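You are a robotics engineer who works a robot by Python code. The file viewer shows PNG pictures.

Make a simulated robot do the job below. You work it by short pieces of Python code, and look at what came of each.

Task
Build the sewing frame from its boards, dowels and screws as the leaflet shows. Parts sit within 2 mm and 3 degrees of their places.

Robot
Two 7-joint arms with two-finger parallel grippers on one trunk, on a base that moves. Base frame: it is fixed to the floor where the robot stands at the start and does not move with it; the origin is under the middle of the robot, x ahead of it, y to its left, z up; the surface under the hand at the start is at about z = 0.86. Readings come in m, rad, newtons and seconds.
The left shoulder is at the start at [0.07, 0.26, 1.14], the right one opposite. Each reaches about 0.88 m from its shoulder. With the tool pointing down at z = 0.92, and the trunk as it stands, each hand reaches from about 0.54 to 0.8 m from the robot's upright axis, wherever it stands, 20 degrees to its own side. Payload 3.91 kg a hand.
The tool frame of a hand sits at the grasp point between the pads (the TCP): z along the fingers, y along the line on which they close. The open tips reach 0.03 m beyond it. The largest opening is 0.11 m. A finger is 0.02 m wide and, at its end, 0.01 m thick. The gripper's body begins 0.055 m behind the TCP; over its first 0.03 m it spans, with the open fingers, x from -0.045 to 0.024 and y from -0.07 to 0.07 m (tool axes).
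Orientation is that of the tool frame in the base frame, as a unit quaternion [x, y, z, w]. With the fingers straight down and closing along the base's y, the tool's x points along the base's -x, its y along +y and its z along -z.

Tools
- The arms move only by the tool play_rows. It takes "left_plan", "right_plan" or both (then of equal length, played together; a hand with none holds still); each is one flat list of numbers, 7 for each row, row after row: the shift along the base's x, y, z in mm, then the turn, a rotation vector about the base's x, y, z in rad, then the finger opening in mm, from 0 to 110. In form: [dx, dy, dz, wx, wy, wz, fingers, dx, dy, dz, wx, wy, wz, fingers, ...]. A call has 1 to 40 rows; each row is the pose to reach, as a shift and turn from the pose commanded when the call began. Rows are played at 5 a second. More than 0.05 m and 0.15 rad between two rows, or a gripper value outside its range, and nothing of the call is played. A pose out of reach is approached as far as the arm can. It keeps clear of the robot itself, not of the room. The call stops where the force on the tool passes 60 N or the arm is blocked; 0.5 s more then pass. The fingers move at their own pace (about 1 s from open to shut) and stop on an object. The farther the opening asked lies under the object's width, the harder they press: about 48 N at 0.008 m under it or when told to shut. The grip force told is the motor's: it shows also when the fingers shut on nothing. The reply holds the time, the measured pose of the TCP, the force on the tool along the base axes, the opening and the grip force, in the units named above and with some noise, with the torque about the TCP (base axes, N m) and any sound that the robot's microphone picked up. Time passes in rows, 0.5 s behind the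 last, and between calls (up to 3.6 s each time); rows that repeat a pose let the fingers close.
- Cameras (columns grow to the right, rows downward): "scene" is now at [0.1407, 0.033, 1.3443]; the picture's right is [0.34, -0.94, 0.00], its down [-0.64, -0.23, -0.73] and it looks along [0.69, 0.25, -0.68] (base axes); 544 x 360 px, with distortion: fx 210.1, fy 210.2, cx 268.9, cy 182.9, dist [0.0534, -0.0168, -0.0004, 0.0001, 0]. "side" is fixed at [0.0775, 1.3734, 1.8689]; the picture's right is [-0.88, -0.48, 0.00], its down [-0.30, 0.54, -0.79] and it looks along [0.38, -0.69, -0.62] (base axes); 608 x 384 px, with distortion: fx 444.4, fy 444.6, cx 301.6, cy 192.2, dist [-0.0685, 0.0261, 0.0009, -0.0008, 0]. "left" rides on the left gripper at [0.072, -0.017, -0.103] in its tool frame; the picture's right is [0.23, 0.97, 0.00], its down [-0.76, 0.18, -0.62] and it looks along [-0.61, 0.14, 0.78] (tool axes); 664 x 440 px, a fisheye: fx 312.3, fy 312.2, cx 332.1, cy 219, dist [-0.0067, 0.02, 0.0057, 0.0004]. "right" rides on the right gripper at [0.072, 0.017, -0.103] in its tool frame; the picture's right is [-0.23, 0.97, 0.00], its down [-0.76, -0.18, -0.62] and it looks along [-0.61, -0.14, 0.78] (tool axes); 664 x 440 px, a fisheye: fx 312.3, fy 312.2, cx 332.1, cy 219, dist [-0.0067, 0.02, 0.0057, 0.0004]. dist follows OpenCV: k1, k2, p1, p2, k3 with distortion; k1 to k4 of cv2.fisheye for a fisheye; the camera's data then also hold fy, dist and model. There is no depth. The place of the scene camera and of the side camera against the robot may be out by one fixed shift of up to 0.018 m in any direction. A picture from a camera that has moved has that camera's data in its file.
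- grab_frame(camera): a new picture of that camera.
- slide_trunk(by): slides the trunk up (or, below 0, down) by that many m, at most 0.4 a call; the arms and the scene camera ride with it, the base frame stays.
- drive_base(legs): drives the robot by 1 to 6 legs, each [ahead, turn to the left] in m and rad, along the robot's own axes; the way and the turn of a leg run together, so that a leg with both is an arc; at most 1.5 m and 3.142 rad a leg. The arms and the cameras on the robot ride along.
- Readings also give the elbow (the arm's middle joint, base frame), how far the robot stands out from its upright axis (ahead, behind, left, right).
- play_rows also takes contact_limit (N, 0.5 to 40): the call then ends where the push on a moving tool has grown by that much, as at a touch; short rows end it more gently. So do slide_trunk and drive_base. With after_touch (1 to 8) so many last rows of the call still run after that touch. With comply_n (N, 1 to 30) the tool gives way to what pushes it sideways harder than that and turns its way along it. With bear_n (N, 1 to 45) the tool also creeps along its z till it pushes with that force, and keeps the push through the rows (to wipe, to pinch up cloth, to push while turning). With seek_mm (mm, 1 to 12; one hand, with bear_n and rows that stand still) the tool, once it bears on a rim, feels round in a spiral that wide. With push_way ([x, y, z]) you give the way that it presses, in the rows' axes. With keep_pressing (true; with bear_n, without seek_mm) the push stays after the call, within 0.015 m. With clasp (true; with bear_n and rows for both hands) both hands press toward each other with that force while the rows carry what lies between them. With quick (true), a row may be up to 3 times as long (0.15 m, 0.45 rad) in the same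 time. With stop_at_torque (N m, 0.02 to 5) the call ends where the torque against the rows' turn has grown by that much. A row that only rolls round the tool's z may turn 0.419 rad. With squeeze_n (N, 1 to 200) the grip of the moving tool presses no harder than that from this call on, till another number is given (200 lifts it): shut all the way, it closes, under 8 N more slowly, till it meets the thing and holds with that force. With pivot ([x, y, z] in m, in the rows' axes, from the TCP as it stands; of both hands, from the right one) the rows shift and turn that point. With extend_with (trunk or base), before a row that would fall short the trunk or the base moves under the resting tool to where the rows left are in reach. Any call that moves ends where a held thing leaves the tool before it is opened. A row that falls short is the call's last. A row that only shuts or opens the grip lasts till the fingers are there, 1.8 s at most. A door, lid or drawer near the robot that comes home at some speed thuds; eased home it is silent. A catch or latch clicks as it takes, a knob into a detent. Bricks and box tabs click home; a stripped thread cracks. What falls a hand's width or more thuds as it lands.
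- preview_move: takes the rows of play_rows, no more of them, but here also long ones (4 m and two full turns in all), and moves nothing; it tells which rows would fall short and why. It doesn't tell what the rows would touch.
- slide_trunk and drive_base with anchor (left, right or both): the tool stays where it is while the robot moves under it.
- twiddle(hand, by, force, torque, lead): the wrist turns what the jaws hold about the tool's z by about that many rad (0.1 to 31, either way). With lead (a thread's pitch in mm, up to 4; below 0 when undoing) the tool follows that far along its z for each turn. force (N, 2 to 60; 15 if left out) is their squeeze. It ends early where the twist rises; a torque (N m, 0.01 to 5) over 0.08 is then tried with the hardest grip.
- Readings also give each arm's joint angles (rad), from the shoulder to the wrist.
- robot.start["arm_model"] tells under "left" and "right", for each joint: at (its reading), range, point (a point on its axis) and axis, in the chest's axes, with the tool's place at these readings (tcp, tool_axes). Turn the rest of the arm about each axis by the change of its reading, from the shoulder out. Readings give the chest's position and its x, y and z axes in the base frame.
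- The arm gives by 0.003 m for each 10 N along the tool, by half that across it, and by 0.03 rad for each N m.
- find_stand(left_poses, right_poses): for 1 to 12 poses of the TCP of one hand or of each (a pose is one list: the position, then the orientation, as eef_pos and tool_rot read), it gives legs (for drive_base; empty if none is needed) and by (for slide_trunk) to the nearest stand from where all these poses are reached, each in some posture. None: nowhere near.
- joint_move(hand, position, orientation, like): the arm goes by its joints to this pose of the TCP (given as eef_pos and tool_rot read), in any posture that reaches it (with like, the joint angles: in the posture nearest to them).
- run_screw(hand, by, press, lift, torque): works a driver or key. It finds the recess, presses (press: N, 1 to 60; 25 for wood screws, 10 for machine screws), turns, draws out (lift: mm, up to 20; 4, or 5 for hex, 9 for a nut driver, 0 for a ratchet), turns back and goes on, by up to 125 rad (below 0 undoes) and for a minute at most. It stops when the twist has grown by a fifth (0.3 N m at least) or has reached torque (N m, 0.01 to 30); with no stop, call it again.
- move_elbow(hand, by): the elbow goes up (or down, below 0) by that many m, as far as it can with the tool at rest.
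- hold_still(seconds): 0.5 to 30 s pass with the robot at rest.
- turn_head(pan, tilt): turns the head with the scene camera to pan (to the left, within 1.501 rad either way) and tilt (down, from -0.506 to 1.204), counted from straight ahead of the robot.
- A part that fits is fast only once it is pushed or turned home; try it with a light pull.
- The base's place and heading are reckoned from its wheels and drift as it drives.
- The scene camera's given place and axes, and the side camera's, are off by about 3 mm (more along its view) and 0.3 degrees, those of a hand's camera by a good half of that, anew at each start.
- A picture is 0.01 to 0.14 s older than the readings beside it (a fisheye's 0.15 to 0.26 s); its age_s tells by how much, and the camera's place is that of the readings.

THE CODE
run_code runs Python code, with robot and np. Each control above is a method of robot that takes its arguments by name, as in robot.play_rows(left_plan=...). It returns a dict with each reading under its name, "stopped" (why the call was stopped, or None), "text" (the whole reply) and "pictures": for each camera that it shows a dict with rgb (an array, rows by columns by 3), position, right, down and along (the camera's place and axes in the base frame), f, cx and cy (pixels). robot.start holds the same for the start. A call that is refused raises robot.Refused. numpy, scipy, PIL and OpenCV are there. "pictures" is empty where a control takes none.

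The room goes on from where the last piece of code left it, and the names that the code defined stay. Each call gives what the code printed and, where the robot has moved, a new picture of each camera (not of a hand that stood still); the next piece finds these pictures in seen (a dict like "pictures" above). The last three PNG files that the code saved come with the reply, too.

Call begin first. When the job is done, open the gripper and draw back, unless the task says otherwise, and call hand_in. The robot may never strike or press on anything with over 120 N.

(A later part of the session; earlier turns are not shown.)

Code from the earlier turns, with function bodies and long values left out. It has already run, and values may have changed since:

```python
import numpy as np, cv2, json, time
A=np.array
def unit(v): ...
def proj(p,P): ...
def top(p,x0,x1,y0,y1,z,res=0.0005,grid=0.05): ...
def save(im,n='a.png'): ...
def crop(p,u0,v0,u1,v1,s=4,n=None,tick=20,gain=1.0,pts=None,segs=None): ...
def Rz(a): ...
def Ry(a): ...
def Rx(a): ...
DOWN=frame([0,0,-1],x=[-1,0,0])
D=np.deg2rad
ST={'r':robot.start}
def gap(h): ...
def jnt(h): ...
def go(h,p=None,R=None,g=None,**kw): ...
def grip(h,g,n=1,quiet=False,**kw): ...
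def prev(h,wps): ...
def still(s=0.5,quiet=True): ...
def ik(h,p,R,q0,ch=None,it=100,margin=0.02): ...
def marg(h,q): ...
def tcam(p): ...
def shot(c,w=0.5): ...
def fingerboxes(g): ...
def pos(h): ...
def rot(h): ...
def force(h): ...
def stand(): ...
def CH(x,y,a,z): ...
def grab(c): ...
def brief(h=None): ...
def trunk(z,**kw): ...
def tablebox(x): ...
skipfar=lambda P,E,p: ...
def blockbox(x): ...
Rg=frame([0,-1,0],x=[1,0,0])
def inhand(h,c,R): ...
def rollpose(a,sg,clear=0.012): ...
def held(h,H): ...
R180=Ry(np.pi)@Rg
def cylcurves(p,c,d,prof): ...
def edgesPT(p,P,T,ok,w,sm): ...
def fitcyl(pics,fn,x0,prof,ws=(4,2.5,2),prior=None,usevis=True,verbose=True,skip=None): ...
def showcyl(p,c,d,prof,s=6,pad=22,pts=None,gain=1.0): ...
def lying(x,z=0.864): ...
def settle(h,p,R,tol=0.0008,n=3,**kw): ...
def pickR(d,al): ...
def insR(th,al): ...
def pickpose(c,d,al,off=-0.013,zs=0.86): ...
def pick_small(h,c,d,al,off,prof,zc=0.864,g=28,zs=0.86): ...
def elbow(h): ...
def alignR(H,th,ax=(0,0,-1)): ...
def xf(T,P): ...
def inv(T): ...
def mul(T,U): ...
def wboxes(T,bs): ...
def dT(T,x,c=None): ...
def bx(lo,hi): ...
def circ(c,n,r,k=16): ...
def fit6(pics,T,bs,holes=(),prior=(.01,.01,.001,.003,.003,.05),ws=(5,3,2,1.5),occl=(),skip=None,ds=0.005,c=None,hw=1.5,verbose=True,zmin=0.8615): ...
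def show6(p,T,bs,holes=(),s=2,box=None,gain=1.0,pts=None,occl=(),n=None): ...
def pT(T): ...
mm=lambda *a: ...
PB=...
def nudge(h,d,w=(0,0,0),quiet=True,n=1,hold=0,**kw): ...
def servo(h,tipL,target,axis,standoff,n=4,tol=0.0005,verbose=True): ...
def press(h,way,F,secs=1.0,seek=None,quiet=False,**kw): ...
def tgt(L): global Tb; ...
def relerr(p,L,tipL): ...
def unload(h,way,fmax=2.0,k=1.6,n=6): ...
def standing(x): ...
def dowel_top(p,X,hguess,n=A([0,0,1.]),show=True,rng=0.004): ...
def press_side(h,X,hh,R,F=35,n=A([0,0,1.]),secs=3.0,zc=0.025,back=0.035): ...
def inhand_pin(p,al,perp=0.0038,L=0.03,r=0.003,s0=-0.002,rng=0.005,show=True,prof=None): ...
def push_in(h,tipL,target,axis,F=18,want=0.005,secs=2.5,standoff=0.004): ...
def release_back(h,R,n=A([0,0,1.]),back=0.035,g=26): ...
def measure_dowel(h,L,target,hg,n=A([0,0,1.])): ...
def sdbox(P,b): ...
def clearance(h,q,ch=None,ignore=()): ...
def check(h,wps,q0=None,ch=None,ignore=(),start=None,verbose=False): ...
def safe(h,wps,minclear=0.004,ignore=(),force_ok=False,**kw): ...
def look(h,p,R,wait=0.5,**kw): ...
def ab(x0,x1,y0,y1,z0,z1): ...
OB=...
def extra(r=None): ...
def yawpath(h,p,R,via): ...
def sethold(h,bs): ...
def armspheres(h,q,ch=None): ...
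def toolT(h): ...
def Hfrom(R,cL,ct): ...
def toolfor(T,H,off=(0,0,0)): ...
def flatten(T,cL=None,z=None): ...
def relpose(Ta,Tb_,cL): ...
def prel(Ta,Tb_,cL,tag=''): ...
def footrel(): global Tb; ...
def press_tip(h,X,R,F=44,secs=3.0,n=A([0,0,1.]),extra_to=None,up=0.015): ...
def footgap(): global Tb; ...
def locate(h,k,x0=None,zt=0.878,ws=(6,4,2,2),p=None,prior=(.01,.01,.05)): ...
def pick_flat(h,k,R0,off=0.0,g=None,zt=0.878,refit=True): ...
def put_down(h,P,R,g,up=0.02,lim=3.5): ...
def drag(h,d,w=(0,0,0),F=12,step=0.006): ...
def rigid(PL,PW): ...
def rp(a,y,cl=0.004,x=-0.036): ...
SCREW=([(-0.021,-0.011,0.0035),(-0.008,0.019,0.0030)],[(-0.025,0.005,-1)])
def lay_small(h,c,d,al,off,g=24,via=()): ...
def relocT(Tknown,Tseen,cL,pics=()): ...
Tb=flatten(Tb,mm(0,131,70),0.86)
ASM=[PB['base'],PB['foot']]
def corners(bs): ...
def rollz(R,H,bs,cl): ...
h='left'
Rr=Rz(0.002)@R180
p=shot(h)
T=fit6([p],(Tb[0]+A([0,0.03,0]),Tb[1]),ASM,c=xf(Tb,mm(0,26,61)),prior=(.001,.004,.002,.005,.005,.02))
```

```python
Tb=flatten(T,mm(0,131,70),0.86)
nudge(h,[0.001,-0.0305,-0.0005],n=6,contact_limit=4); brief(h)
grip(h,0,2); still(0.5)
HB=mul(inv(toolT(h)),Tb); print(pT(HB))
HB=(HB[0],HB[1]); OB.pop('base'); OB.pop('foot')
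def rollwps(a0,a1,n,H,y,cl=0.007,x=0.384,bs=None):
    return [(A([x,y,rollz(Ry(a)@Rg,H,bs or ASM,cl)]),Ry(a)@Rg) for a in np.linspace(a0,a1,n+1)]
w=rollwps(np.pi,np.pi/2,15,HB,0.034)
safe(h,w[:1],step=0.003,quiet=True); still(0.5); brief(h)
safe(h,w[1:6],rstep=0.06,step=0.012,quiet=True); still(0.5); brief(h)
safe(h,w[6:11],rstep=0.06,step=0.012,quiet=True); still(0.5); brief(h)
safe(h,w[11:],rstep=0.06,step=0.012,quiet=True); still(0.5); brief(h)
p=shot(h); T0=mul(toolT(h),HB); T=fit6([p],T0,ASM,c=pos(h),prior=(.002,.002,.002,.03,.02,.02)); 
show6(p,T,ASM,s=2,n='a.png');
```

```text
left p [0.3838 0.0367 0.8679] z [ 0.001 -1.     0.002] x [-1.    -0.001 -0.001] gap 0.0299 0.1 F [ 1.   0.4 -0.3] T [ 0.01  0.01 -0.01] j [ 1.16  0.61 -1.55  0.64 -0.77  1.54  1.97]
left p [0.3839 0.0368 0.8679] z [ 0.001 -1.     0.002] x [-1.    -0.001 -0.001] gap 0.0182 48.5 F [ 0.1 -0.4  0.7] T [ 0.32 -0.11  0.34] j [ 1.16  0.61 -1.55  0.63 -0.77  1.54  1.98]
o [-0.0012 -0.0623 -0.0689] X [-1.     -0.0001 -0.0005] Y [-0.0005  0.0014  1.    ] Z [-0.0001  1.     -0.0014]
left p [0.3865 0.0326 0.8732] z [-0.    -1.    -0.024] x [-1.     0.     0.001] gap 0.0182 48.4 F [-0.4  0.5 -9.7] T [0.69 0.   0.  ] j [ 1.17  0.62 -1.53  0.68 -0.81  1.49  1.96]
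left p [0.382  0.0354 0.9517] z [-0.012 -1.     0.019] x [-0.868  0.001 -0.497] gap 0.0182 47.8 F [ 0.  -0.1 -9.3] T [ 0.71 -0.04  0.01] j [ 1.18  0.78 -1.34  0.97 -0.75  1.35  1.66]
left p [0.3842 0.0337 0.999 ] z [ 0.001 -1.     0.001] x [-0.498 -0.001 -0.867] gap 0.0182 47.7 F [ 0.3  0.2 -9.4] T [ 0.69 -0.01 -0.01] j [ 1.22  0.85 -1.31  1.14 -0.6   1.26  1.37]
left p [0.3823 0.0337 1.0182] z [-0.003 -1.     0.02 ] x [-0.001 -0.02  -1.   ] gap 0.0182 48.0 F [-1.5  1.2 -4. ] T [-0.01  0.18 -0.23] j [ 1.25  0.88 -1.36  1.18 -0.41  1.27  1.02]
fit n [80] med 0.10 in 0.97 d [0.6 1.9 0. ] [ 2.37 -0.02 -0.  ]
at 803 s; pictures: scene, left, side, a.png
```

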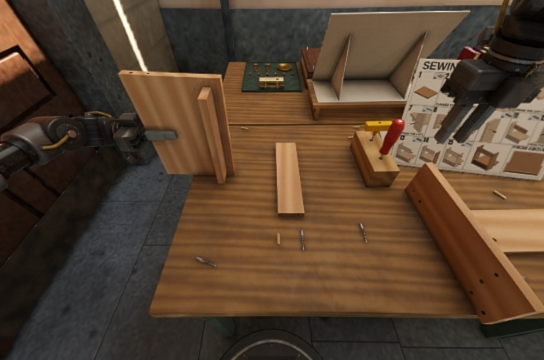

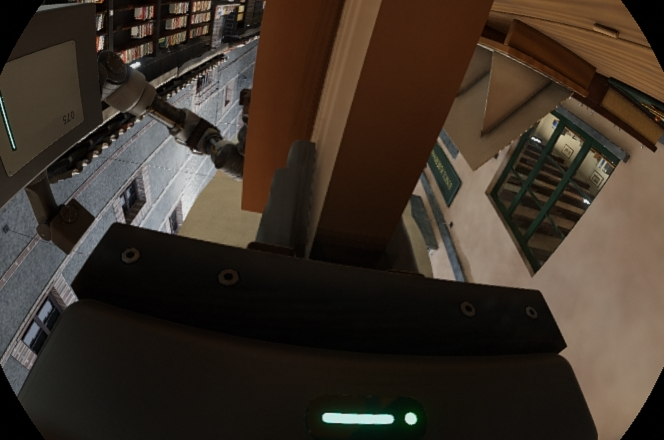

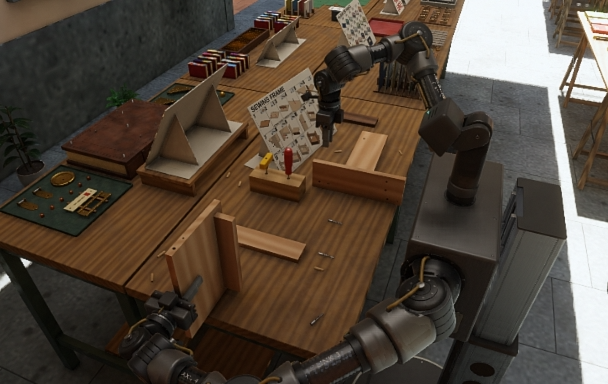

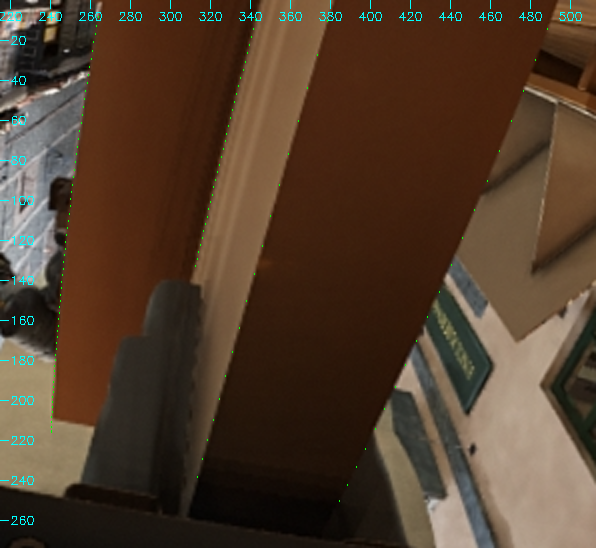

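```python
w=rollwps(np.pi/2,0,15,HB,0.034,cl=0.004)
safe(h,w[:1],step=0.002,quiet=True); still(0.5); brief(h)
safe(h,w[1:6],rstep=0.05,step=0.012,quiet=True); still(0.5); brief(h)
w=rollwps(np.pi/2,0,15,HB,0.034,cl=0.012)
safe(h,w[6:11],rstep=0.06,step=0.012,quiet=True); still(0.5); brief(h)
w=rollwps(np.pi/2,0,15,HB,0.034,cl=0.035)
safe(h,w[12:],rstep=0.06,step=0.012,quiet=True); still(0.5); brief(h)
p=shot(h); T0=mul(toolT(h),HB); T=fit6([p],T0,ASM,c=pos(h),prior=(.002,.002,.002,.02,.02,.04)); 
show6(p,T,ASM,s=2,n='a.png');
```

```text
left p [0.3841 0.0353 1.0164] z [-0.005 -0.999  0.034] x [-0.002 -0.034 -0.999] gap 0.0182 48.4 F [-3.2  3.6  3.8] T [-0.91  0.36 -0.48] j [ 1.24  0.87 -1.35  1.16 -0.4   1.29  1.02]
left p [0.3837 0.0321 1.0031] z [ 0.019 -1.     0.002] x [ 0.494  0.008 -0.869] gap 0.0182 48.3 F [-3.6 -0.4  1.2] T [-0.76  0.3  -0.5 ] j [ 1.25  0.89 -1.45  1.21 -0.21  1.24  0.63]
left p [0.386  0.0348 0.9874] z [ 0.04  -0.999 -0.025] x [ 0.873  0.047 -0.486] gap 0.0182 47.9 F [ 0.1 -0.3 -9.3] T [ 0.72  0.01 -0.03] j [ 1.27  0.89 -1.59  1.2  -0.01  1.23  0.19]
left p [0.3853 0.0342 0.9575] z [-0.003 -1.    -0.006] x [ 1.    -0.003 -0.008] gap 0.0182 48.2 F [-0.2  0.5 -9.4] T [ 0.71  0.01 -0.01] j [ 1.23  0.84 -1.67  1.1   0.22  1.31 -0.19]
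fit n [83] med 0.28 in 0.82 d [0.  1.4 0.4] [ 0.29  0.2  -0.44]
at 815 s; pictures: scene, left, side, a.png
```

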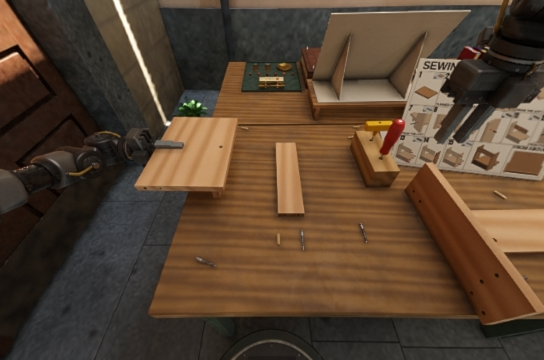

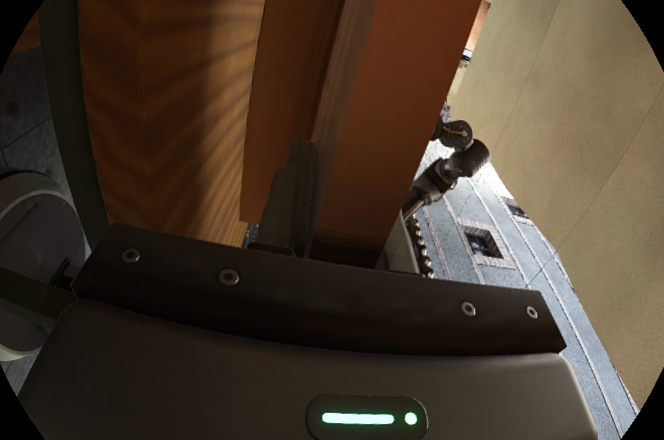

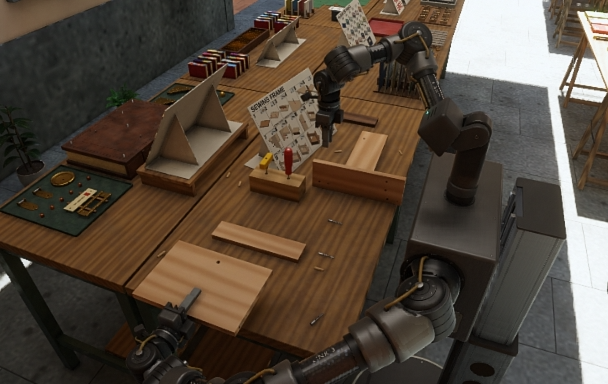

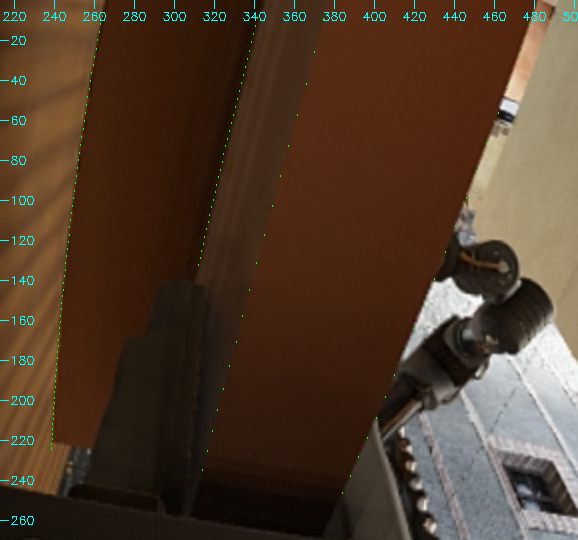

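```python
HB=mul(inv(toolT(h)),T)
Tt=(None,A([[-1,0,0],[0,-1,0],[0,0,1.]])); Tt=(A([0.375,-0.30,0.878])-Tt[1]@mm(0,205,0),Tt[1])
Ph,Rh=toolfor(Tt,HB); print(Ph,Rh)
OBs=dict(OB); 
for z in (1.16,1.22,1.28,1.33):
    ch=CH(*stand()[:3],z); print('trunk',z)
    q,e=ik('left',Ph,Rh,jnt('left'),ch); print('  L',np.round(q,2),round(e,4),clearance('left',q,ch)[0])
    Pp,Rp=pickpose(A([0.147,-0.3243,0.8645]),A([-1,0,0.]),D(15),-0.019)
    for name,(P,R) in {'pick':(Pp,Rp),'pick2':pickpose(A([0.167,-0.4805,0.8645]),A([-1,0,0.]),D(15),-0.019),'key':(A([0.459,-0.5645,0.985]),Rz(np.pi/2)@DOWN),'drive':(A([0.375,-0.30,1.09]),Rz(np.pi/2)@DOWN),'drive2':(A([0.375,-0.30,1.05]),Rz(np.pi/2)@DOWN)}.items():
        q,e=ik('right',P,R,jnt('right'),ch); print('  R',name,np.round(q,2),round(e,4),np.round(marg('right',q).min(),2),clearance('right',q,ch,('key',))[0])
    for th in (0.6,0.9,1.2):
        R=insR(th,D(15)); P=A([0.375,-0.30,0.968])-R[:,2]*0.026
        q,e=ik('right',P,R,[1.2,0.6,-1.5,1.5,0,0.8,0],ch); print('  R ins',th,np.round(q,2),round(e,4),np.round(marg('right',q).min(),2),clearance('right',q,ch)[0])
```

```text
[ 0.3763 -0.1654  0.9398] [[ 1.     -0.0035  0.0082]
 [ 0.0082  0.0036 -1.    ]
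 [ 0.0034  1.      0.0036]]
trunk 1.16
  L [ 1.25  0.61 -1.76  1.35  0.24  0.83 -0.25] 0.0 (np.float64(0.007839513536475145), 'forearm', 'table')
  R pick [ 1.9   0.14 -2.07  1.99 -0.96  0.37  0.25] 0.0 0.49 (np.float64(0.06383616889314771), 'body', 'bar')
  R pick2 [ 1.96  0.51 -2.23  2.08 -1.04  0.35 -0.08] 0.0 0.34 (np.float64(0.040100107420146025), 'camera', 'block')
  R key [ 1.9   0.22 -2.37  0.76 -1.29  0.74  0.52] 0.0 0.18 (np.float64(0.004520116611598124), 'body', 'red')
  R drive [ 2.13 -0.1  -2.11  1.04 -1.37  0.77  1.06] 0.0 0.09 (np.float64(0.1790138175963519), 'upper', 'LU')
  R drive2 [ 2.07 -0.06 -2.07  1.12 -1.32  0.67  1.14] 0.0 0.15 (np.float64(0.16511350075603573), 'camera', 'red')
  R ins 0.6 [ 1.43  0.65 -1.91  2.12  0.29 -0.88 -1.76] 0.0 0.39 (np.float64(0.028280250605166982), 'elbow', 'LU')
  R ins 0.9 [ 1.51  0.72 -1.97  2.01  0.19 -0.4  -1.71] 0.0 0.5 (np.float64(0.037539381179242826), 'forearm', 'LU')
  R ins 1.2 [ 1.58  0.72 -2.03  1.82  0.17  0.09 -1.7 ] 0.0 0.53 (np.float64(-0.0018943203590912928), 'forearm', 'red')
trunk 1.22
  L [ 1.15  0.55 -1.77  1.2   0.28  0.91 -0.3 ] 0.0 (np.float64(0.007866136490997818), 'forearm', 'table')
  R pick [ 1.77  0.11 -2.14  1.93 -0.95  0.26  0.2 ] 0.0 0.43 (np.float64(0.06384089149796346), 'body', 'bar')
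  R pick2 [ 1.83  0.48 -2.27  2.02 -0.99  0.23 -0.12] 0.0 0.3 (np.float64(0.04011138264845557), 'camera', 'block')
  R key [ 1.81  0.26 -2.32  0.81 -1.2   0.64  0.59] 0.0 0.24 (np.float64(0.004513479035780366), 'body', 'red')
  R drive [ 2.03 -0.05 -2.07  1.15 -1.3   0.63  1.17] 0.0 0.17 (np.float64(0.18932425902091932), 'camera', 'red')
  R drive2 [ 1.97 -0.03 -2.06  1.18 -1.25  0.55  1.21] 0.0 0.22 (np.float64(0.1651178259294987), 'camera', 'red')
  R ins 0.6 [ 1.28  0.61 -1.96  2.03  0.51 -0.8  -1.96] 0.0 0.49 (np.float64(0.0379949873844999), 'elbow', 'LU')
  R ins 0.9 [ 1.38  0.69 -2.    1.92  0.31 -0.35 -1.82] 0.0 0.56 (np.float64(0.04811282793928419), 'forearm', 'LU')
  R ins 1.2 [ 1.46  0.68 -2.07  1.73  0.26  0.11 -1.78] 0.0 0.5 (np.float64(-0.0018730151389971285), 'forearm', 'red')
trunk 1.28
  L [ 1.04  0.46 -1.75  0.99  0.31  1.02 -0.34] 0.0 (np.float64(0.007782613992699746), 'forearm', 'table')
  R pick [ 1.64  0.09 -2.19  1.83 -0.92  0.18  0.13] 0.0 0.38 (np.float64(0.06386139194119377), 'body', 'bar')
  R pick2 [ 1.69  0.45 -2.3   1.92 -0.94  0.14 -0.18] 0.0 0.26 (np.float64(0.04020887664777224), 'camera', 'block')
  R key [ 1.7   0.26 -2.31  0.78 -1.12  0.58  0.61] 0.0 0.25 (np.float64(0.004521691297379338), 'body', 'red')
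  R drive [ 1.93 -0.03 -2.07  1.19 -1.23  0.52  1.23] 0.0 0.24 (np.float64(0.18932722858552703), 'camera', 'red')
  R drive2 [ 1.86 -0.03 -2.08  1.2  -1.19  0.45  1.24] 0.0 0.28 (np.float64(0.16511849386150124), 'camera', 'red')
  R ins 0.6 [ 1.17  0.57 -2.01  1.9   0.64 -0.7  -2.04] 0.0 0.55 (np.float64(0.05575788340995309), 'elbow', 'LU')
  R ins 0.9 [ 1.26  0.64 -2.04  1.8   0.42 -0.28 -1.9 ] 0.0 0.53 (np.float64(0.055827194458084414), 'forearm', 'red')
  R ins 1.2 [ 1.34  0.63 -2.1   1.61  0.35  0.16 -1.83] 0.0 0.47 (np.float64(-0.0018363472684533207), 'forearm', 'red')
trunk 1.33
  L [ 0.94  0.35 -1.7   0.74  0.33  1.16 -0.37] 0.0 (np.float64(0.00785427288692504), 'forearm', 'table')
  R pick [ 1.53  0.07 -2.23  1.73 -0.9   0.13  0.06] 0.0 0.33 (np.float64(0.06394097075015075), 'body', 'bar')
  R pick2 [ 1.58  0.43 -2.32  1.82 -0.9   0.09 -0.24] 0.0 0.24 (np.float64(0.04009984767455506), 'camera', 'block')
  R key [ 1.6   0.24 -2.33  0.7  -1.06  0.57  0.61] 0.0 0.24 (np.float64(0.004504556257241554), 'body', 'red')
  R drive [ 1.84 -0.03 -2.08  1.2  -1.18  0.44  1.24] 0.0 0.29 (np.float64(0.1893276675989847), 'camera', 'red')
  R drive2 [ 1.77 -0.03 -2.1   1.17 -1.14  0.39  1.24] 0.0 0.32 (np.float64(0.16511775387629626), 'camera', 'red')
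  R ins 0.6 [ 1.08  0.53 -2.05  1.77  0.71 -0.62 -2.06] 0.0 0.52 (np.float64(0.06748860610700182), 'body', 'bar')
  R ins 0.9 [ 1.17  0.6  -2.06  1.67  0.5  -0.21 -1.93] 0.0 0.51 (np.float64(0.05714836309552983), 'forearm', 'red')
  R ins 1.2 [ 1.24  0.57 -2.12  1.48  0.42  0.22 -1.86] 0.0 0.45 (np.float64(-0.001788383470913927), 'forearm', 'red')
at 815 s; pictures: none, as the robot has not moved
```

```python
safe(h,[(Ph+A([0,0,0.022]),Rh)],step=0.02,quiet=True); brief(h)
trunk(1.26,anchor='left'); brief()
settle(h,Ph+A([0,0,0.012]),Rh,n=2); brief(h)
nudge(h,[0,0,-0.016],n=10,contact_limit=2.5); still(0.5); brief(h); print(np.round((pos(h)-Ph)*1000,1))
```

```text
left p [ 0.3764 -0.1655  0.9616] z [ 0.008 -1.     0.004] x [ 1.     0.008 -0.003] gap 0.0182 48.3 F [ 0.1 -0.7 -9.7] T [0.7  0.04 0.03] j [ 1.3   0.63 -1.78  1.38  0.25  0.81 -0.21]
stand [-0.2267 -0.2511  0.0062  1.2595] None
left p [ 0.3769 -0.1641  0.9616] z [ 0.008 -1.    -0.001] x [1.    0.008 0.006] gap 0.0182 48.0 F [-0.4  1.  -9.2] T [ 0.7   0.03 -0.05] j [ 1.14  0.52 -1.82  1.14  0.37  0.93 -0.26]
right p [ 0.2419 -0.58    1.2228] z [-0.002  0.002 -1.   ] x [ 1.     0.009 -0.002] gap 0.0244 0.0 F [ 0.7  0.1 -0.7] T [ 0.    0.   -0.02] j [ 2.52  0.68 -2.26  1.92 -1.33  0.65 -0.51]
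left p [ 0.3764 -0.1659  0.9521] z [ 0.008 -1.     0.004] x [1.    0.008 0.003] gap 0.0182 47.7 F [ -0.3   0.7 -10. ] T [ 0.7   0.02 -0.01] j [ 1.12  0.5  -1.81  1.1   0.38  0.95 -0.26]
left p [ 0.3767 -0.1656  0.9381] z [ 0.011 -1.     0.013] x [ 1.     0.011 -0.001] gap 0.0182 48.2 F [-0.1 -0.  -7.3] T [ 0.39  0.11 -0.03] j [ 1.08  0.48 -1.79  1.04  0.39  0.99 -0.27]
[ 0.4 -0.1 -1.7]
at 824 s; pictures: scene, right, left, side
```

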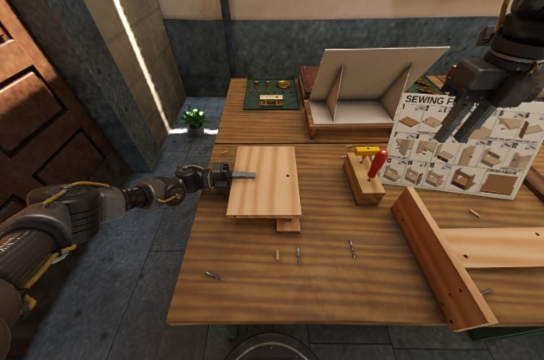

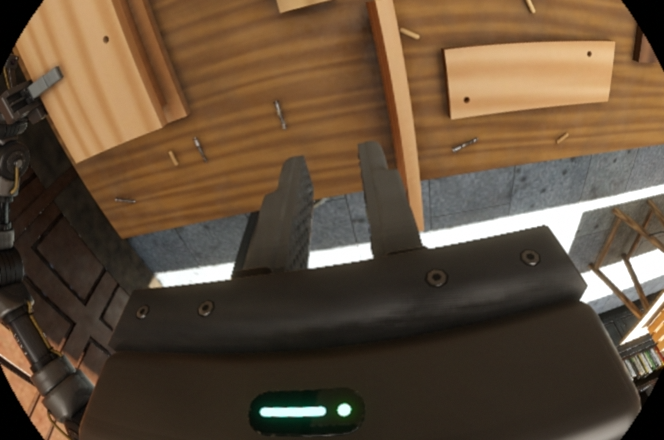

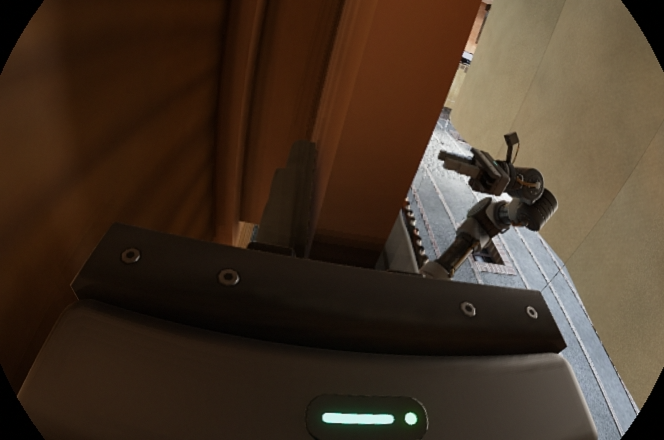

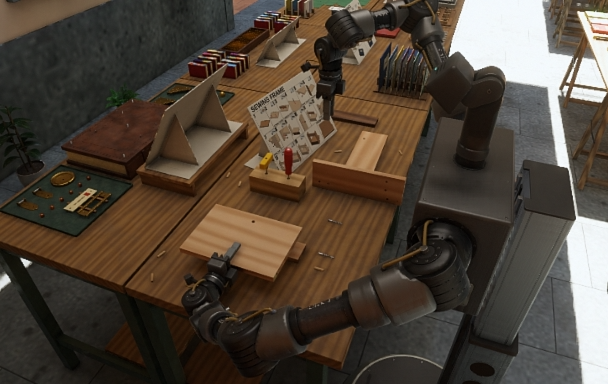

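```python
nudge(h,[0,0,0.0008],[0.02,0,0],n=4); still(0.5); brief(h)
Tb=mul(toolT(h),HB); print(pT(Tb))
OB['base']=wboxes(Tb,[PB['base']]); OB['foot']=wboxes(Tb,[PB['foot']])
OB['lhand']=[ab(0.32,0.49,-0.115,0.2,0.86,1.02)]
p=look('right',A([0.30,-0.33,1.06]),Rz(np.pi*0.75)@DOWN)
BHT=[(mm(0,205,70),A([0,0,1.]),0.0051)]
T=fit6([p],Tb,ASM,BHT,c=xf(Tb,mm(0,205,70)),prior=(.004,.004,.002,.01,.01,.02),occl=[(pos('left')+rot('left')@c,rot('left'),hs) for c,R,hs in fingerboxes(0.018)]); print(pT(T)); print(xf(T,mm(0,205,70)))
show6(p,T,ASM,BHT,s=2,n='a.png'); uv=proj(p,xf(T,mm(0,205,70))); crop(p,uv[0]-25,uv[1]-25,uv[0]+25,uv[1]+25,10,'b.png',pts=[uv]);
```

```text
left p [ 0.3757 -0.1662  0.9383] z [ 0.01  -1.    -0.001] x [1.    0.01  0.002] gap 0.0182 47.9 F [ 0.8 -0.2 -5.2] T [0.06 0.22 0.04] j [ 1.09  0.49 -1.81  1.06  0.38  0.97 -0.27]
o [ 0.3742 -0.0955  0.8769] X [-1.     -0.0015  0.002 ] Y [ 0.0015 -1.     -0.0049] Z [ 0.002  -0.0049  1.    ]
fit n [185] med 0.09 in 0.99 d [4.8 0.4 1.5] [ 0.07 -0.19 -0.24]
o [ 0.3801 -0.095   0.8786] X [-1.      0.0026 -0.0014] Y [-0.0026 -1.     -0.0062] Z [-0.0014 -0.0062  1.    ]
[ 0.3794 -0.3004  0.9474]
at 830 s; pictures: scene, right, side, a.png, b.png
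```

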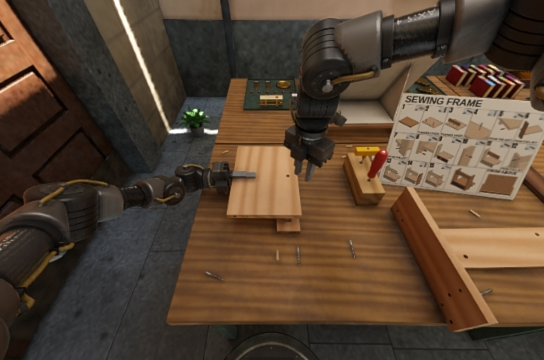

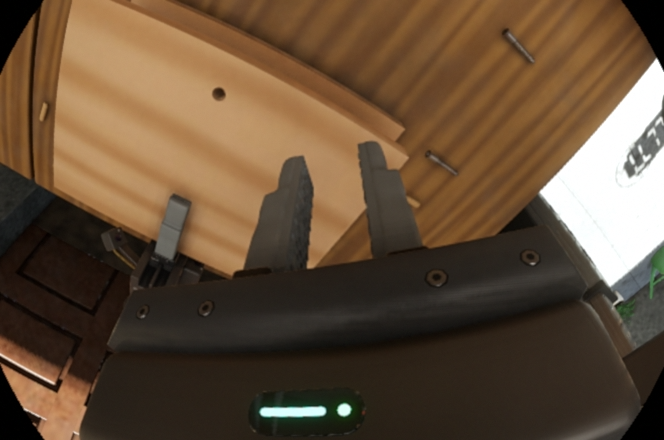

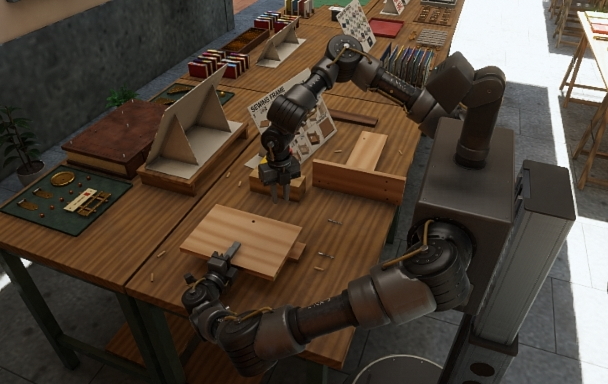

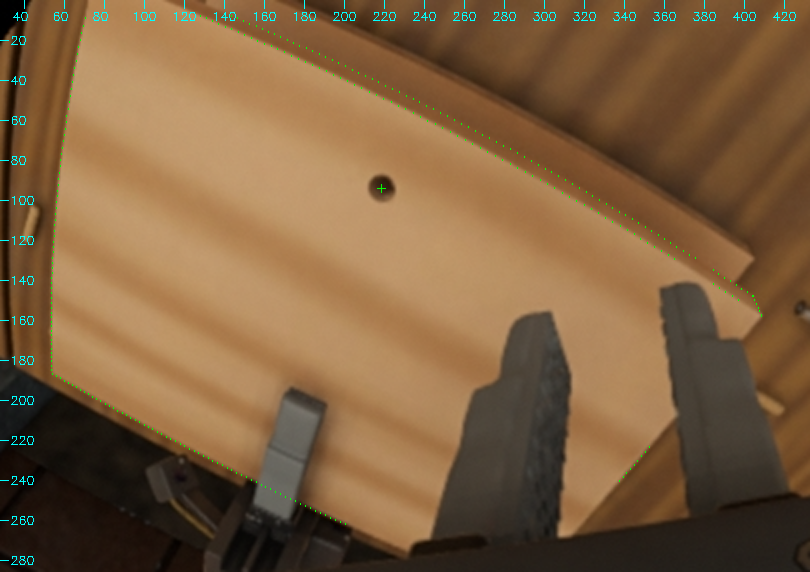

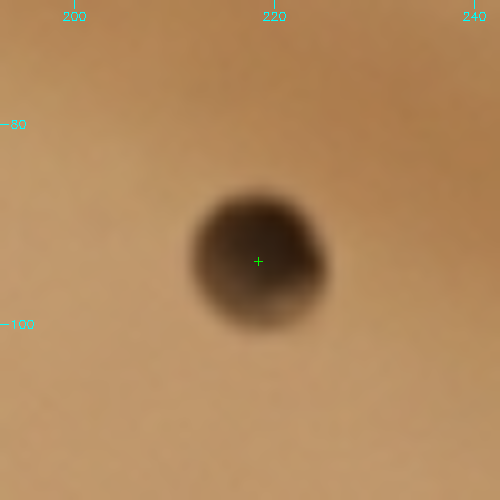

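```python
Tb=T; OB['base']=wboxes(Tb,[PB['base']]); OB['foot']=wboxes(Tb,[PB['foot']])
h='right'
for c in ([0.147,-0.3243,0.8645],[0.167,-0.4805,0.8645]):
    P,R=pickpose(A(c),A([-1,0,0.]),D(15),-0.019)
    print(check(h,[(P+A([0,0,0.12]),R),(P,R)]))
P,R=pickpose(A([0.147,-0.3243,0.8645]),A([-1,0,0.]),D(15),-0.019)
safe(h,[(P+A([0,0,0.14]),R)],quiet=True)
p=look(h,P+A([0.008,0,0.03]),R)
x=fitcyl([p],lambda x:lying(x,0.8645),[0.147,-0.3243,np.pi],SCREW,prior=[.004,.004,.1]); print(x)
save(showcyl(p,*lying(x,0.8645),SCREW,s=8),'a.png'); save(top(p,0.11,0.185,-0.35,-0.30,0.864,0.0001,0.01),'b.png')
```

```text
{'clear': 0.01, 'part': 'camera', 'what': 'base', 'err': 0.0, 'elbow': 1.285, 'q': array([ 1.69,  0.1 , -2.17,  1.87, -0.94,  0.21,  0.15]), 'tight': []}
{'clear': 0.04, 'part': 'camera', 'what': 'block', 'err': 0.0, 'elbow': 1.297, 'q': array([ 1.74,  0.46, -2.29,  1.95, -0.96,  0.17, -0.16]), 'tight': []}
n [51] med 0.41 in 0.74
[ 0.1482 -0.3225  3.1161]
at 833 s; pictures: scene, right, side, a.png, b.png
```

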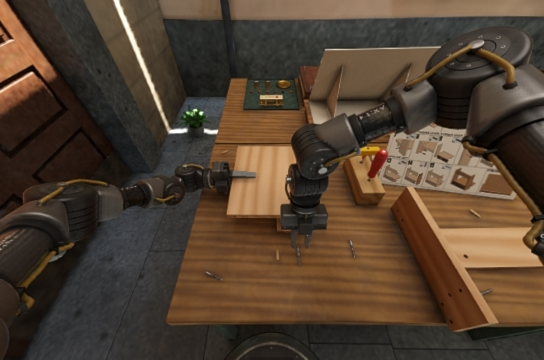

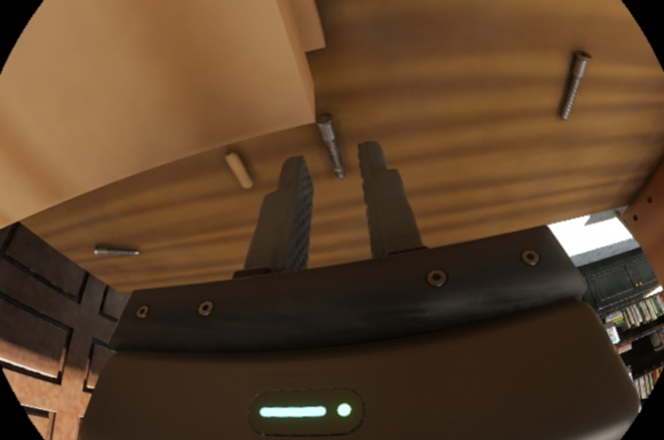

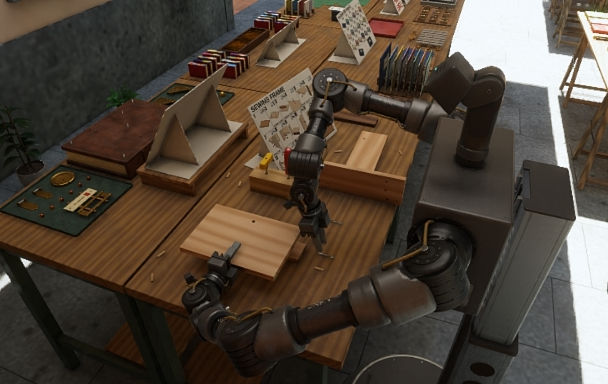

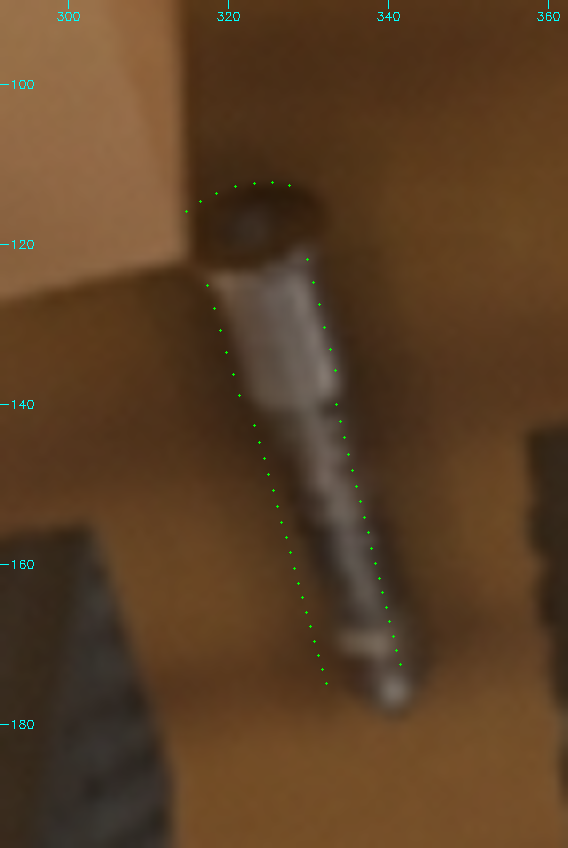

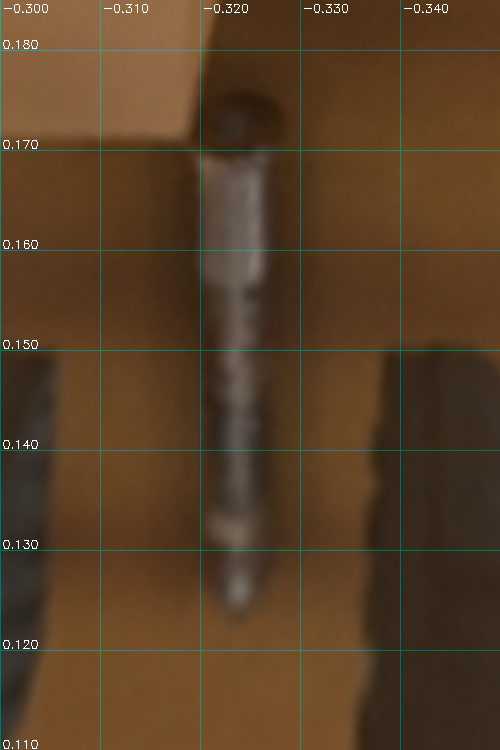

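```python
SC7=A([0.148,-0.3238,0.8645])
P,R=pickpose(A([0.167,-0.4805,0.8645]),A([-1,0,0.]),D(15),-0.019)
safe(h,[(pos(h)+A([0,0,0.04]),R),(P+A([0.008,0,0.07]),R)],quiet=True)
p=look(h,P+A([0.008,0,0.022]),R)
save(top(p,0.13,0.205,-0.505,-0.455,0.8642,0.0001,0.01),'b.png')
```

```text
at 837 s; pictures: scene, right, side, b.png
```

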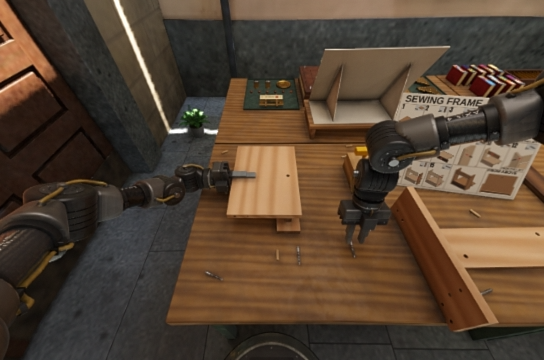

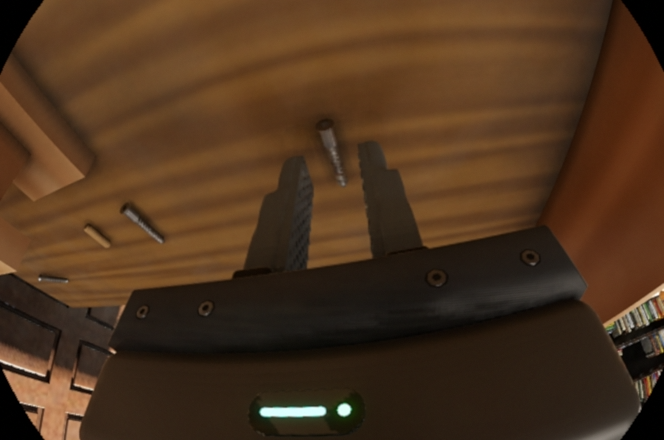

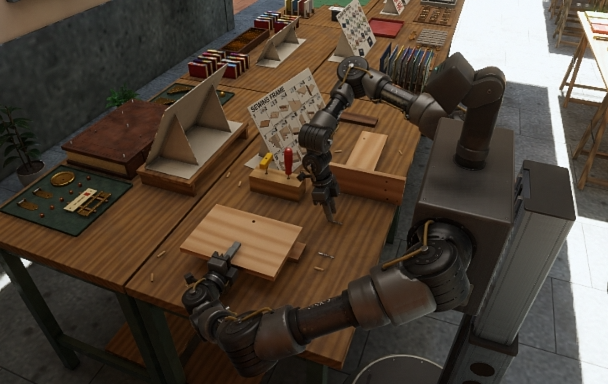

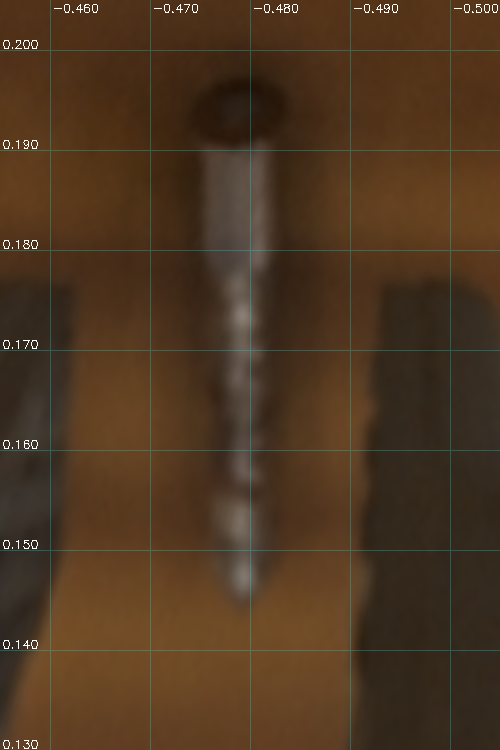

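```python
src='''
def pick_pin(h,c,d,al,off,tilt=0.0,zs=0.86,up=0.05):
    c=A(c,float); d=unit(d); P,R=pickpose(c,d,al,off,zs)
    safe(h,[(P+A([0,0,0.006]),R)],quiet=True,step=0.008); settle(h,P+A([0,0,0.006]),R)
    go(h,P+A([0,0,-0.004]),R,step=0.0015,contact_limit=2.5,quiet=True); print('touch',np.round((pos(h)-P)*1000,1),bool(ST['r']['stopped']),np.round(force(h),1))
    if force(h)[2]>1.0: nudge(h,[0,0,0.0004])
    grip(h,0,2,quiet=True); print('gap',gap(h),np.round(force(h),1))
    d3=unit(d*np.cos(tilt)-A([0,0,np.sin(tilt)]))
    H=(rot(h).T@(c-pos(h)),rot(h).T@d3)
    nudge(h,[0,0,up],n=5); return H
'''
exec(src); open('lib22.py','w').write(src)
H=pick_pin(h,[0.1692,-0.479,0.8638],[-1,-0.01,0],D(15),-0.019,tilt=D(2.6)); print(H)
p=shot(h); tp=tcam(p); c=A([H[0][0],0,H[0][2]]); d=unit([H[1][0],0,H[1][2]])
save(showcyl(tp,c,d,SCREW,s=8,gain=1.5,pts=[c-d*0.025,c+d*0.025]),'a.png')
```

```text
touch [-0.6  0.8 -1.3] True [ 0.7 -0.4  1.5]
gap 0.0056 [-0.2  0.  -0. ]
(array([-0.0099,  0.0013,  0.0308]), array([-0.9527,  0.0018,  0.304 ]))
at 843 s; pictures: scene, right, side, a.png
```

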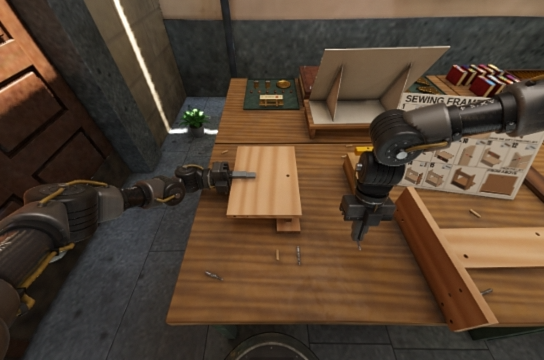

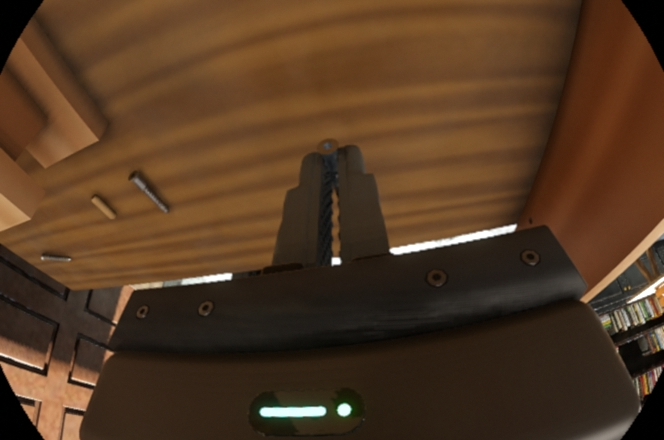

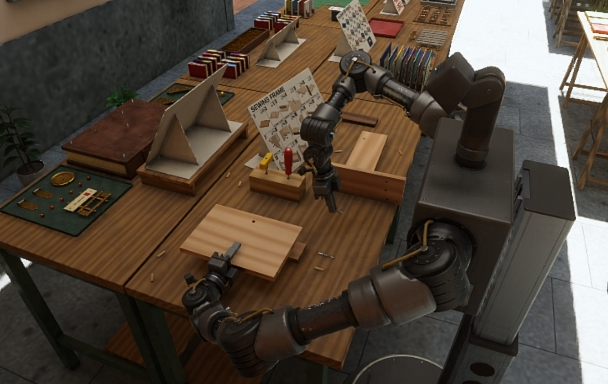

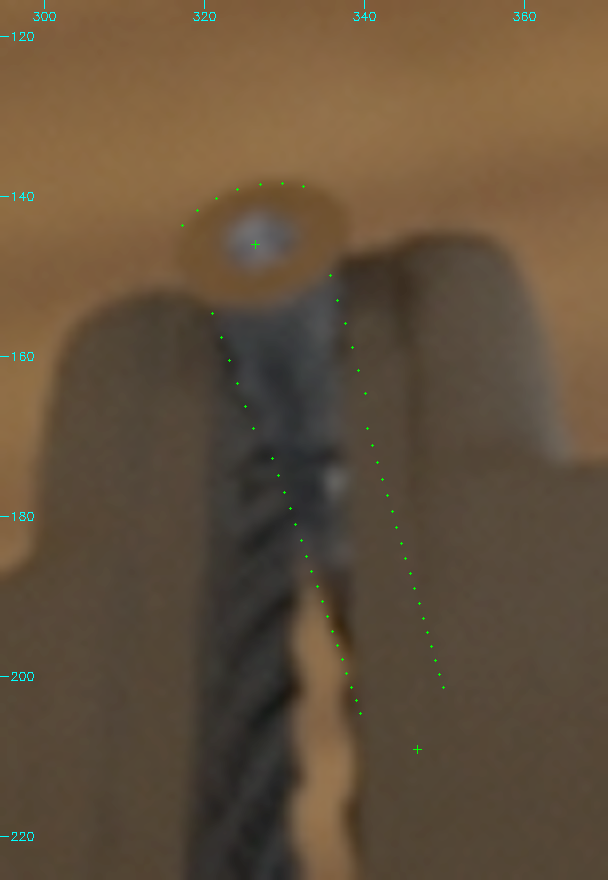

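```python
HS=(c,d); tipL=c+d*0.025
def tgtT(L,holes,bs=None):
    def f(p):
        global Tb
        oc=[] if p['name']=='left' else [(pos('left')+rot('left')@c,rot('left'),hs) for c,R,hs in fingerboxes(gap('left'))]
        Tb=fit6([p],Tb,bs or ASM,holes,c=xf(Tb,L),prior=(.004,.004,.001,.004,.004,.02),occl=oc); return xf(Tb,L)
    return f
X=xf(Tb,mm(0,205,70)); R=alignR(HS,0.85); P=X-R@tipL
wp=[(A([0.2,-0.45,1.04]),Rz(0.5)@rot(h)),(A([0.30,-0.38,1.06]),insR(0.85,D(60))),(P+A([0,0,0.05]),R),(P+A([0,0,0.012]),R)]
check(h,wp,verbose=True); check(h,wp+[(P-A([0,0,0.02]),R)],verbose=True)
safe(h,wp,quiet=True); settle(h,P+A([0,0,0.012]),R); brief(h)
p=shot(h); X=tgtT(mm(0,205,70),BHT)(p); print(X, p['tp']+p['tR']@tipL-X)
show6(p,Tb,ASM,BHT,s=2,n='a.png');
q=grab('scene'); uv=proj(q,X); crop(q,uv[0]-30,uv[1]-40,uv[0]+30,uv[1]+20,10,'b.png',pts=[uv,proj(q,p['tp']+p['tR']@tipL)]);
```

```text
{'clear': 0.035, 'part': 'body', 'what': 'base', 'err': 0.0, 'elbow': 1.166, 'q': array([ 1.3 ,  0.7 , -1.87,  1.93,  0.19, -0.42, -1.83]), 'tight': []}
{'clear': 0.015, 'part': 'body', 'what': 'base', 'err': 0.0, 'elbow': 1.145, 'q': array([ 1.24,  0.68, -1.88,  1.87,  0.25, -0.39, -1.89]), 'tight': []}
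right p [ 0.3617 -0.3193  1.0035] z [ 0.631  0.715 -0.302] x [0.2   0.226 0.953] gap 0.0051 47.8 F [ 0.2 -0.8  0.1] T [-0.03 -0.02  0.04] j [ 1.29  0.7  -1.86  1.92  0.19 -0.42 -1.84]
fit n [161] med 0.11 in 0.94 d [ 0.  -0.   0.8] [-0.22  0.05  0.02]
[ 0.3795 -0.3005  0.9481] [-0.0003  0.001   0.0123]
at 850 s; pictures: scene, right, side, a.png, b.png
```

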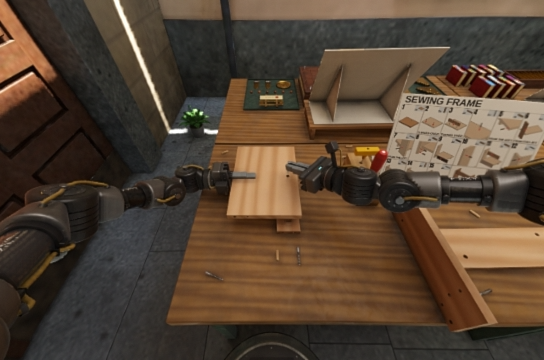

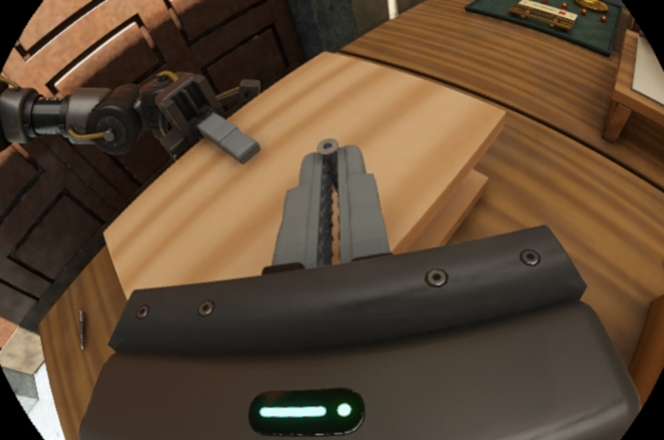

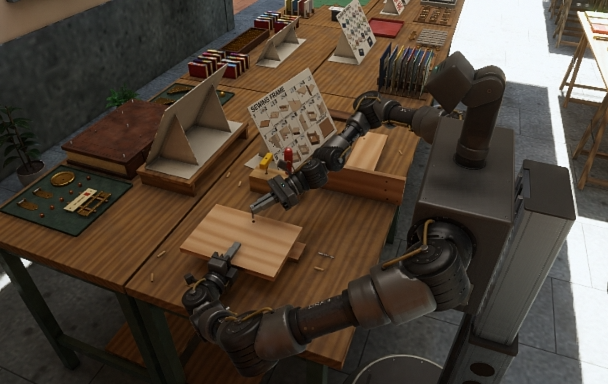

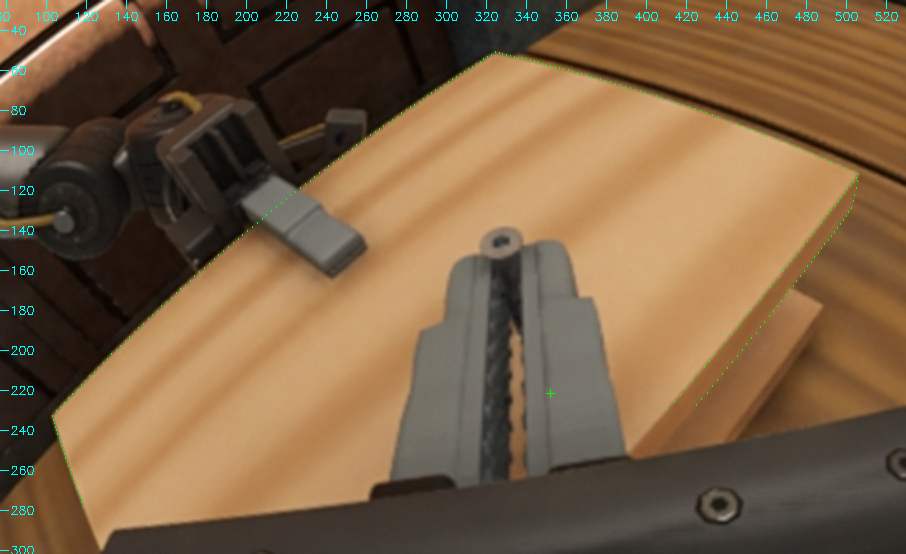

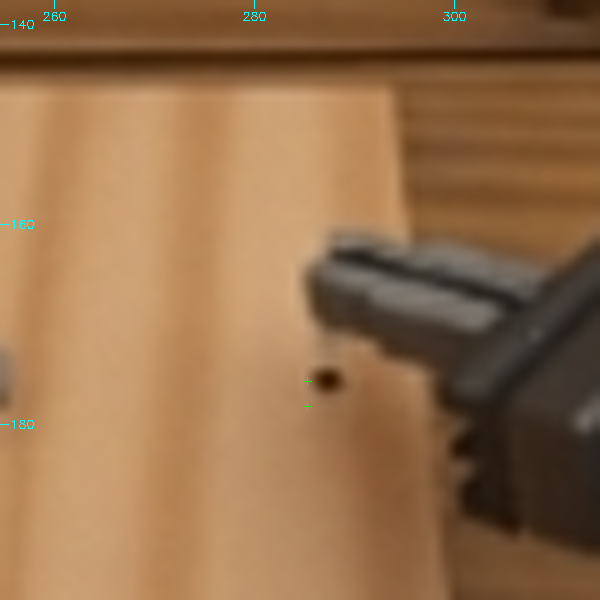

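```python
e=X-(pos(h)+rot(h)@tipL); nudge(h,[e[0],e[1],-0.008],n=2,contact_limit=3)
nudge(h,[0,0,-0.028],n=14,contact_limit=3); still(0.5); brief(h); extra()
print(np.round((pos(h)+rot(h)@tipL-X)*1000,1)); brief('left')
p=shot(h); crop(p,280,110,380,230,6,'a.png');
```

```text
right p [ 0.362  -0.3201  0.9751] z [ 0.631  0.716 -0.298] x [0.194 0.226 0.955] gap 0.0051 48.5 F [ 0.1  0.4 -0.5] T [0.   0.   0.02] j [ 1.24  0.68 -1.88  1.87  0.26 -0.39 -1.89]
[  0.3   0.3 -16.7]
left p [ 0.3766 -0.1659  0.9379] z [ 0.013 -1.     0.01 ] x [1.    0.013 0.001] gap 0.0182 47.7 F [ 0.1  0.5 -7.6] T [ 0.43 -0.05  0.02] j [ 1.09  0.49 -1.8   1.06  0.38  0.98 -0.27]
at 856 s; pictures: scene, right, side, a.png
```

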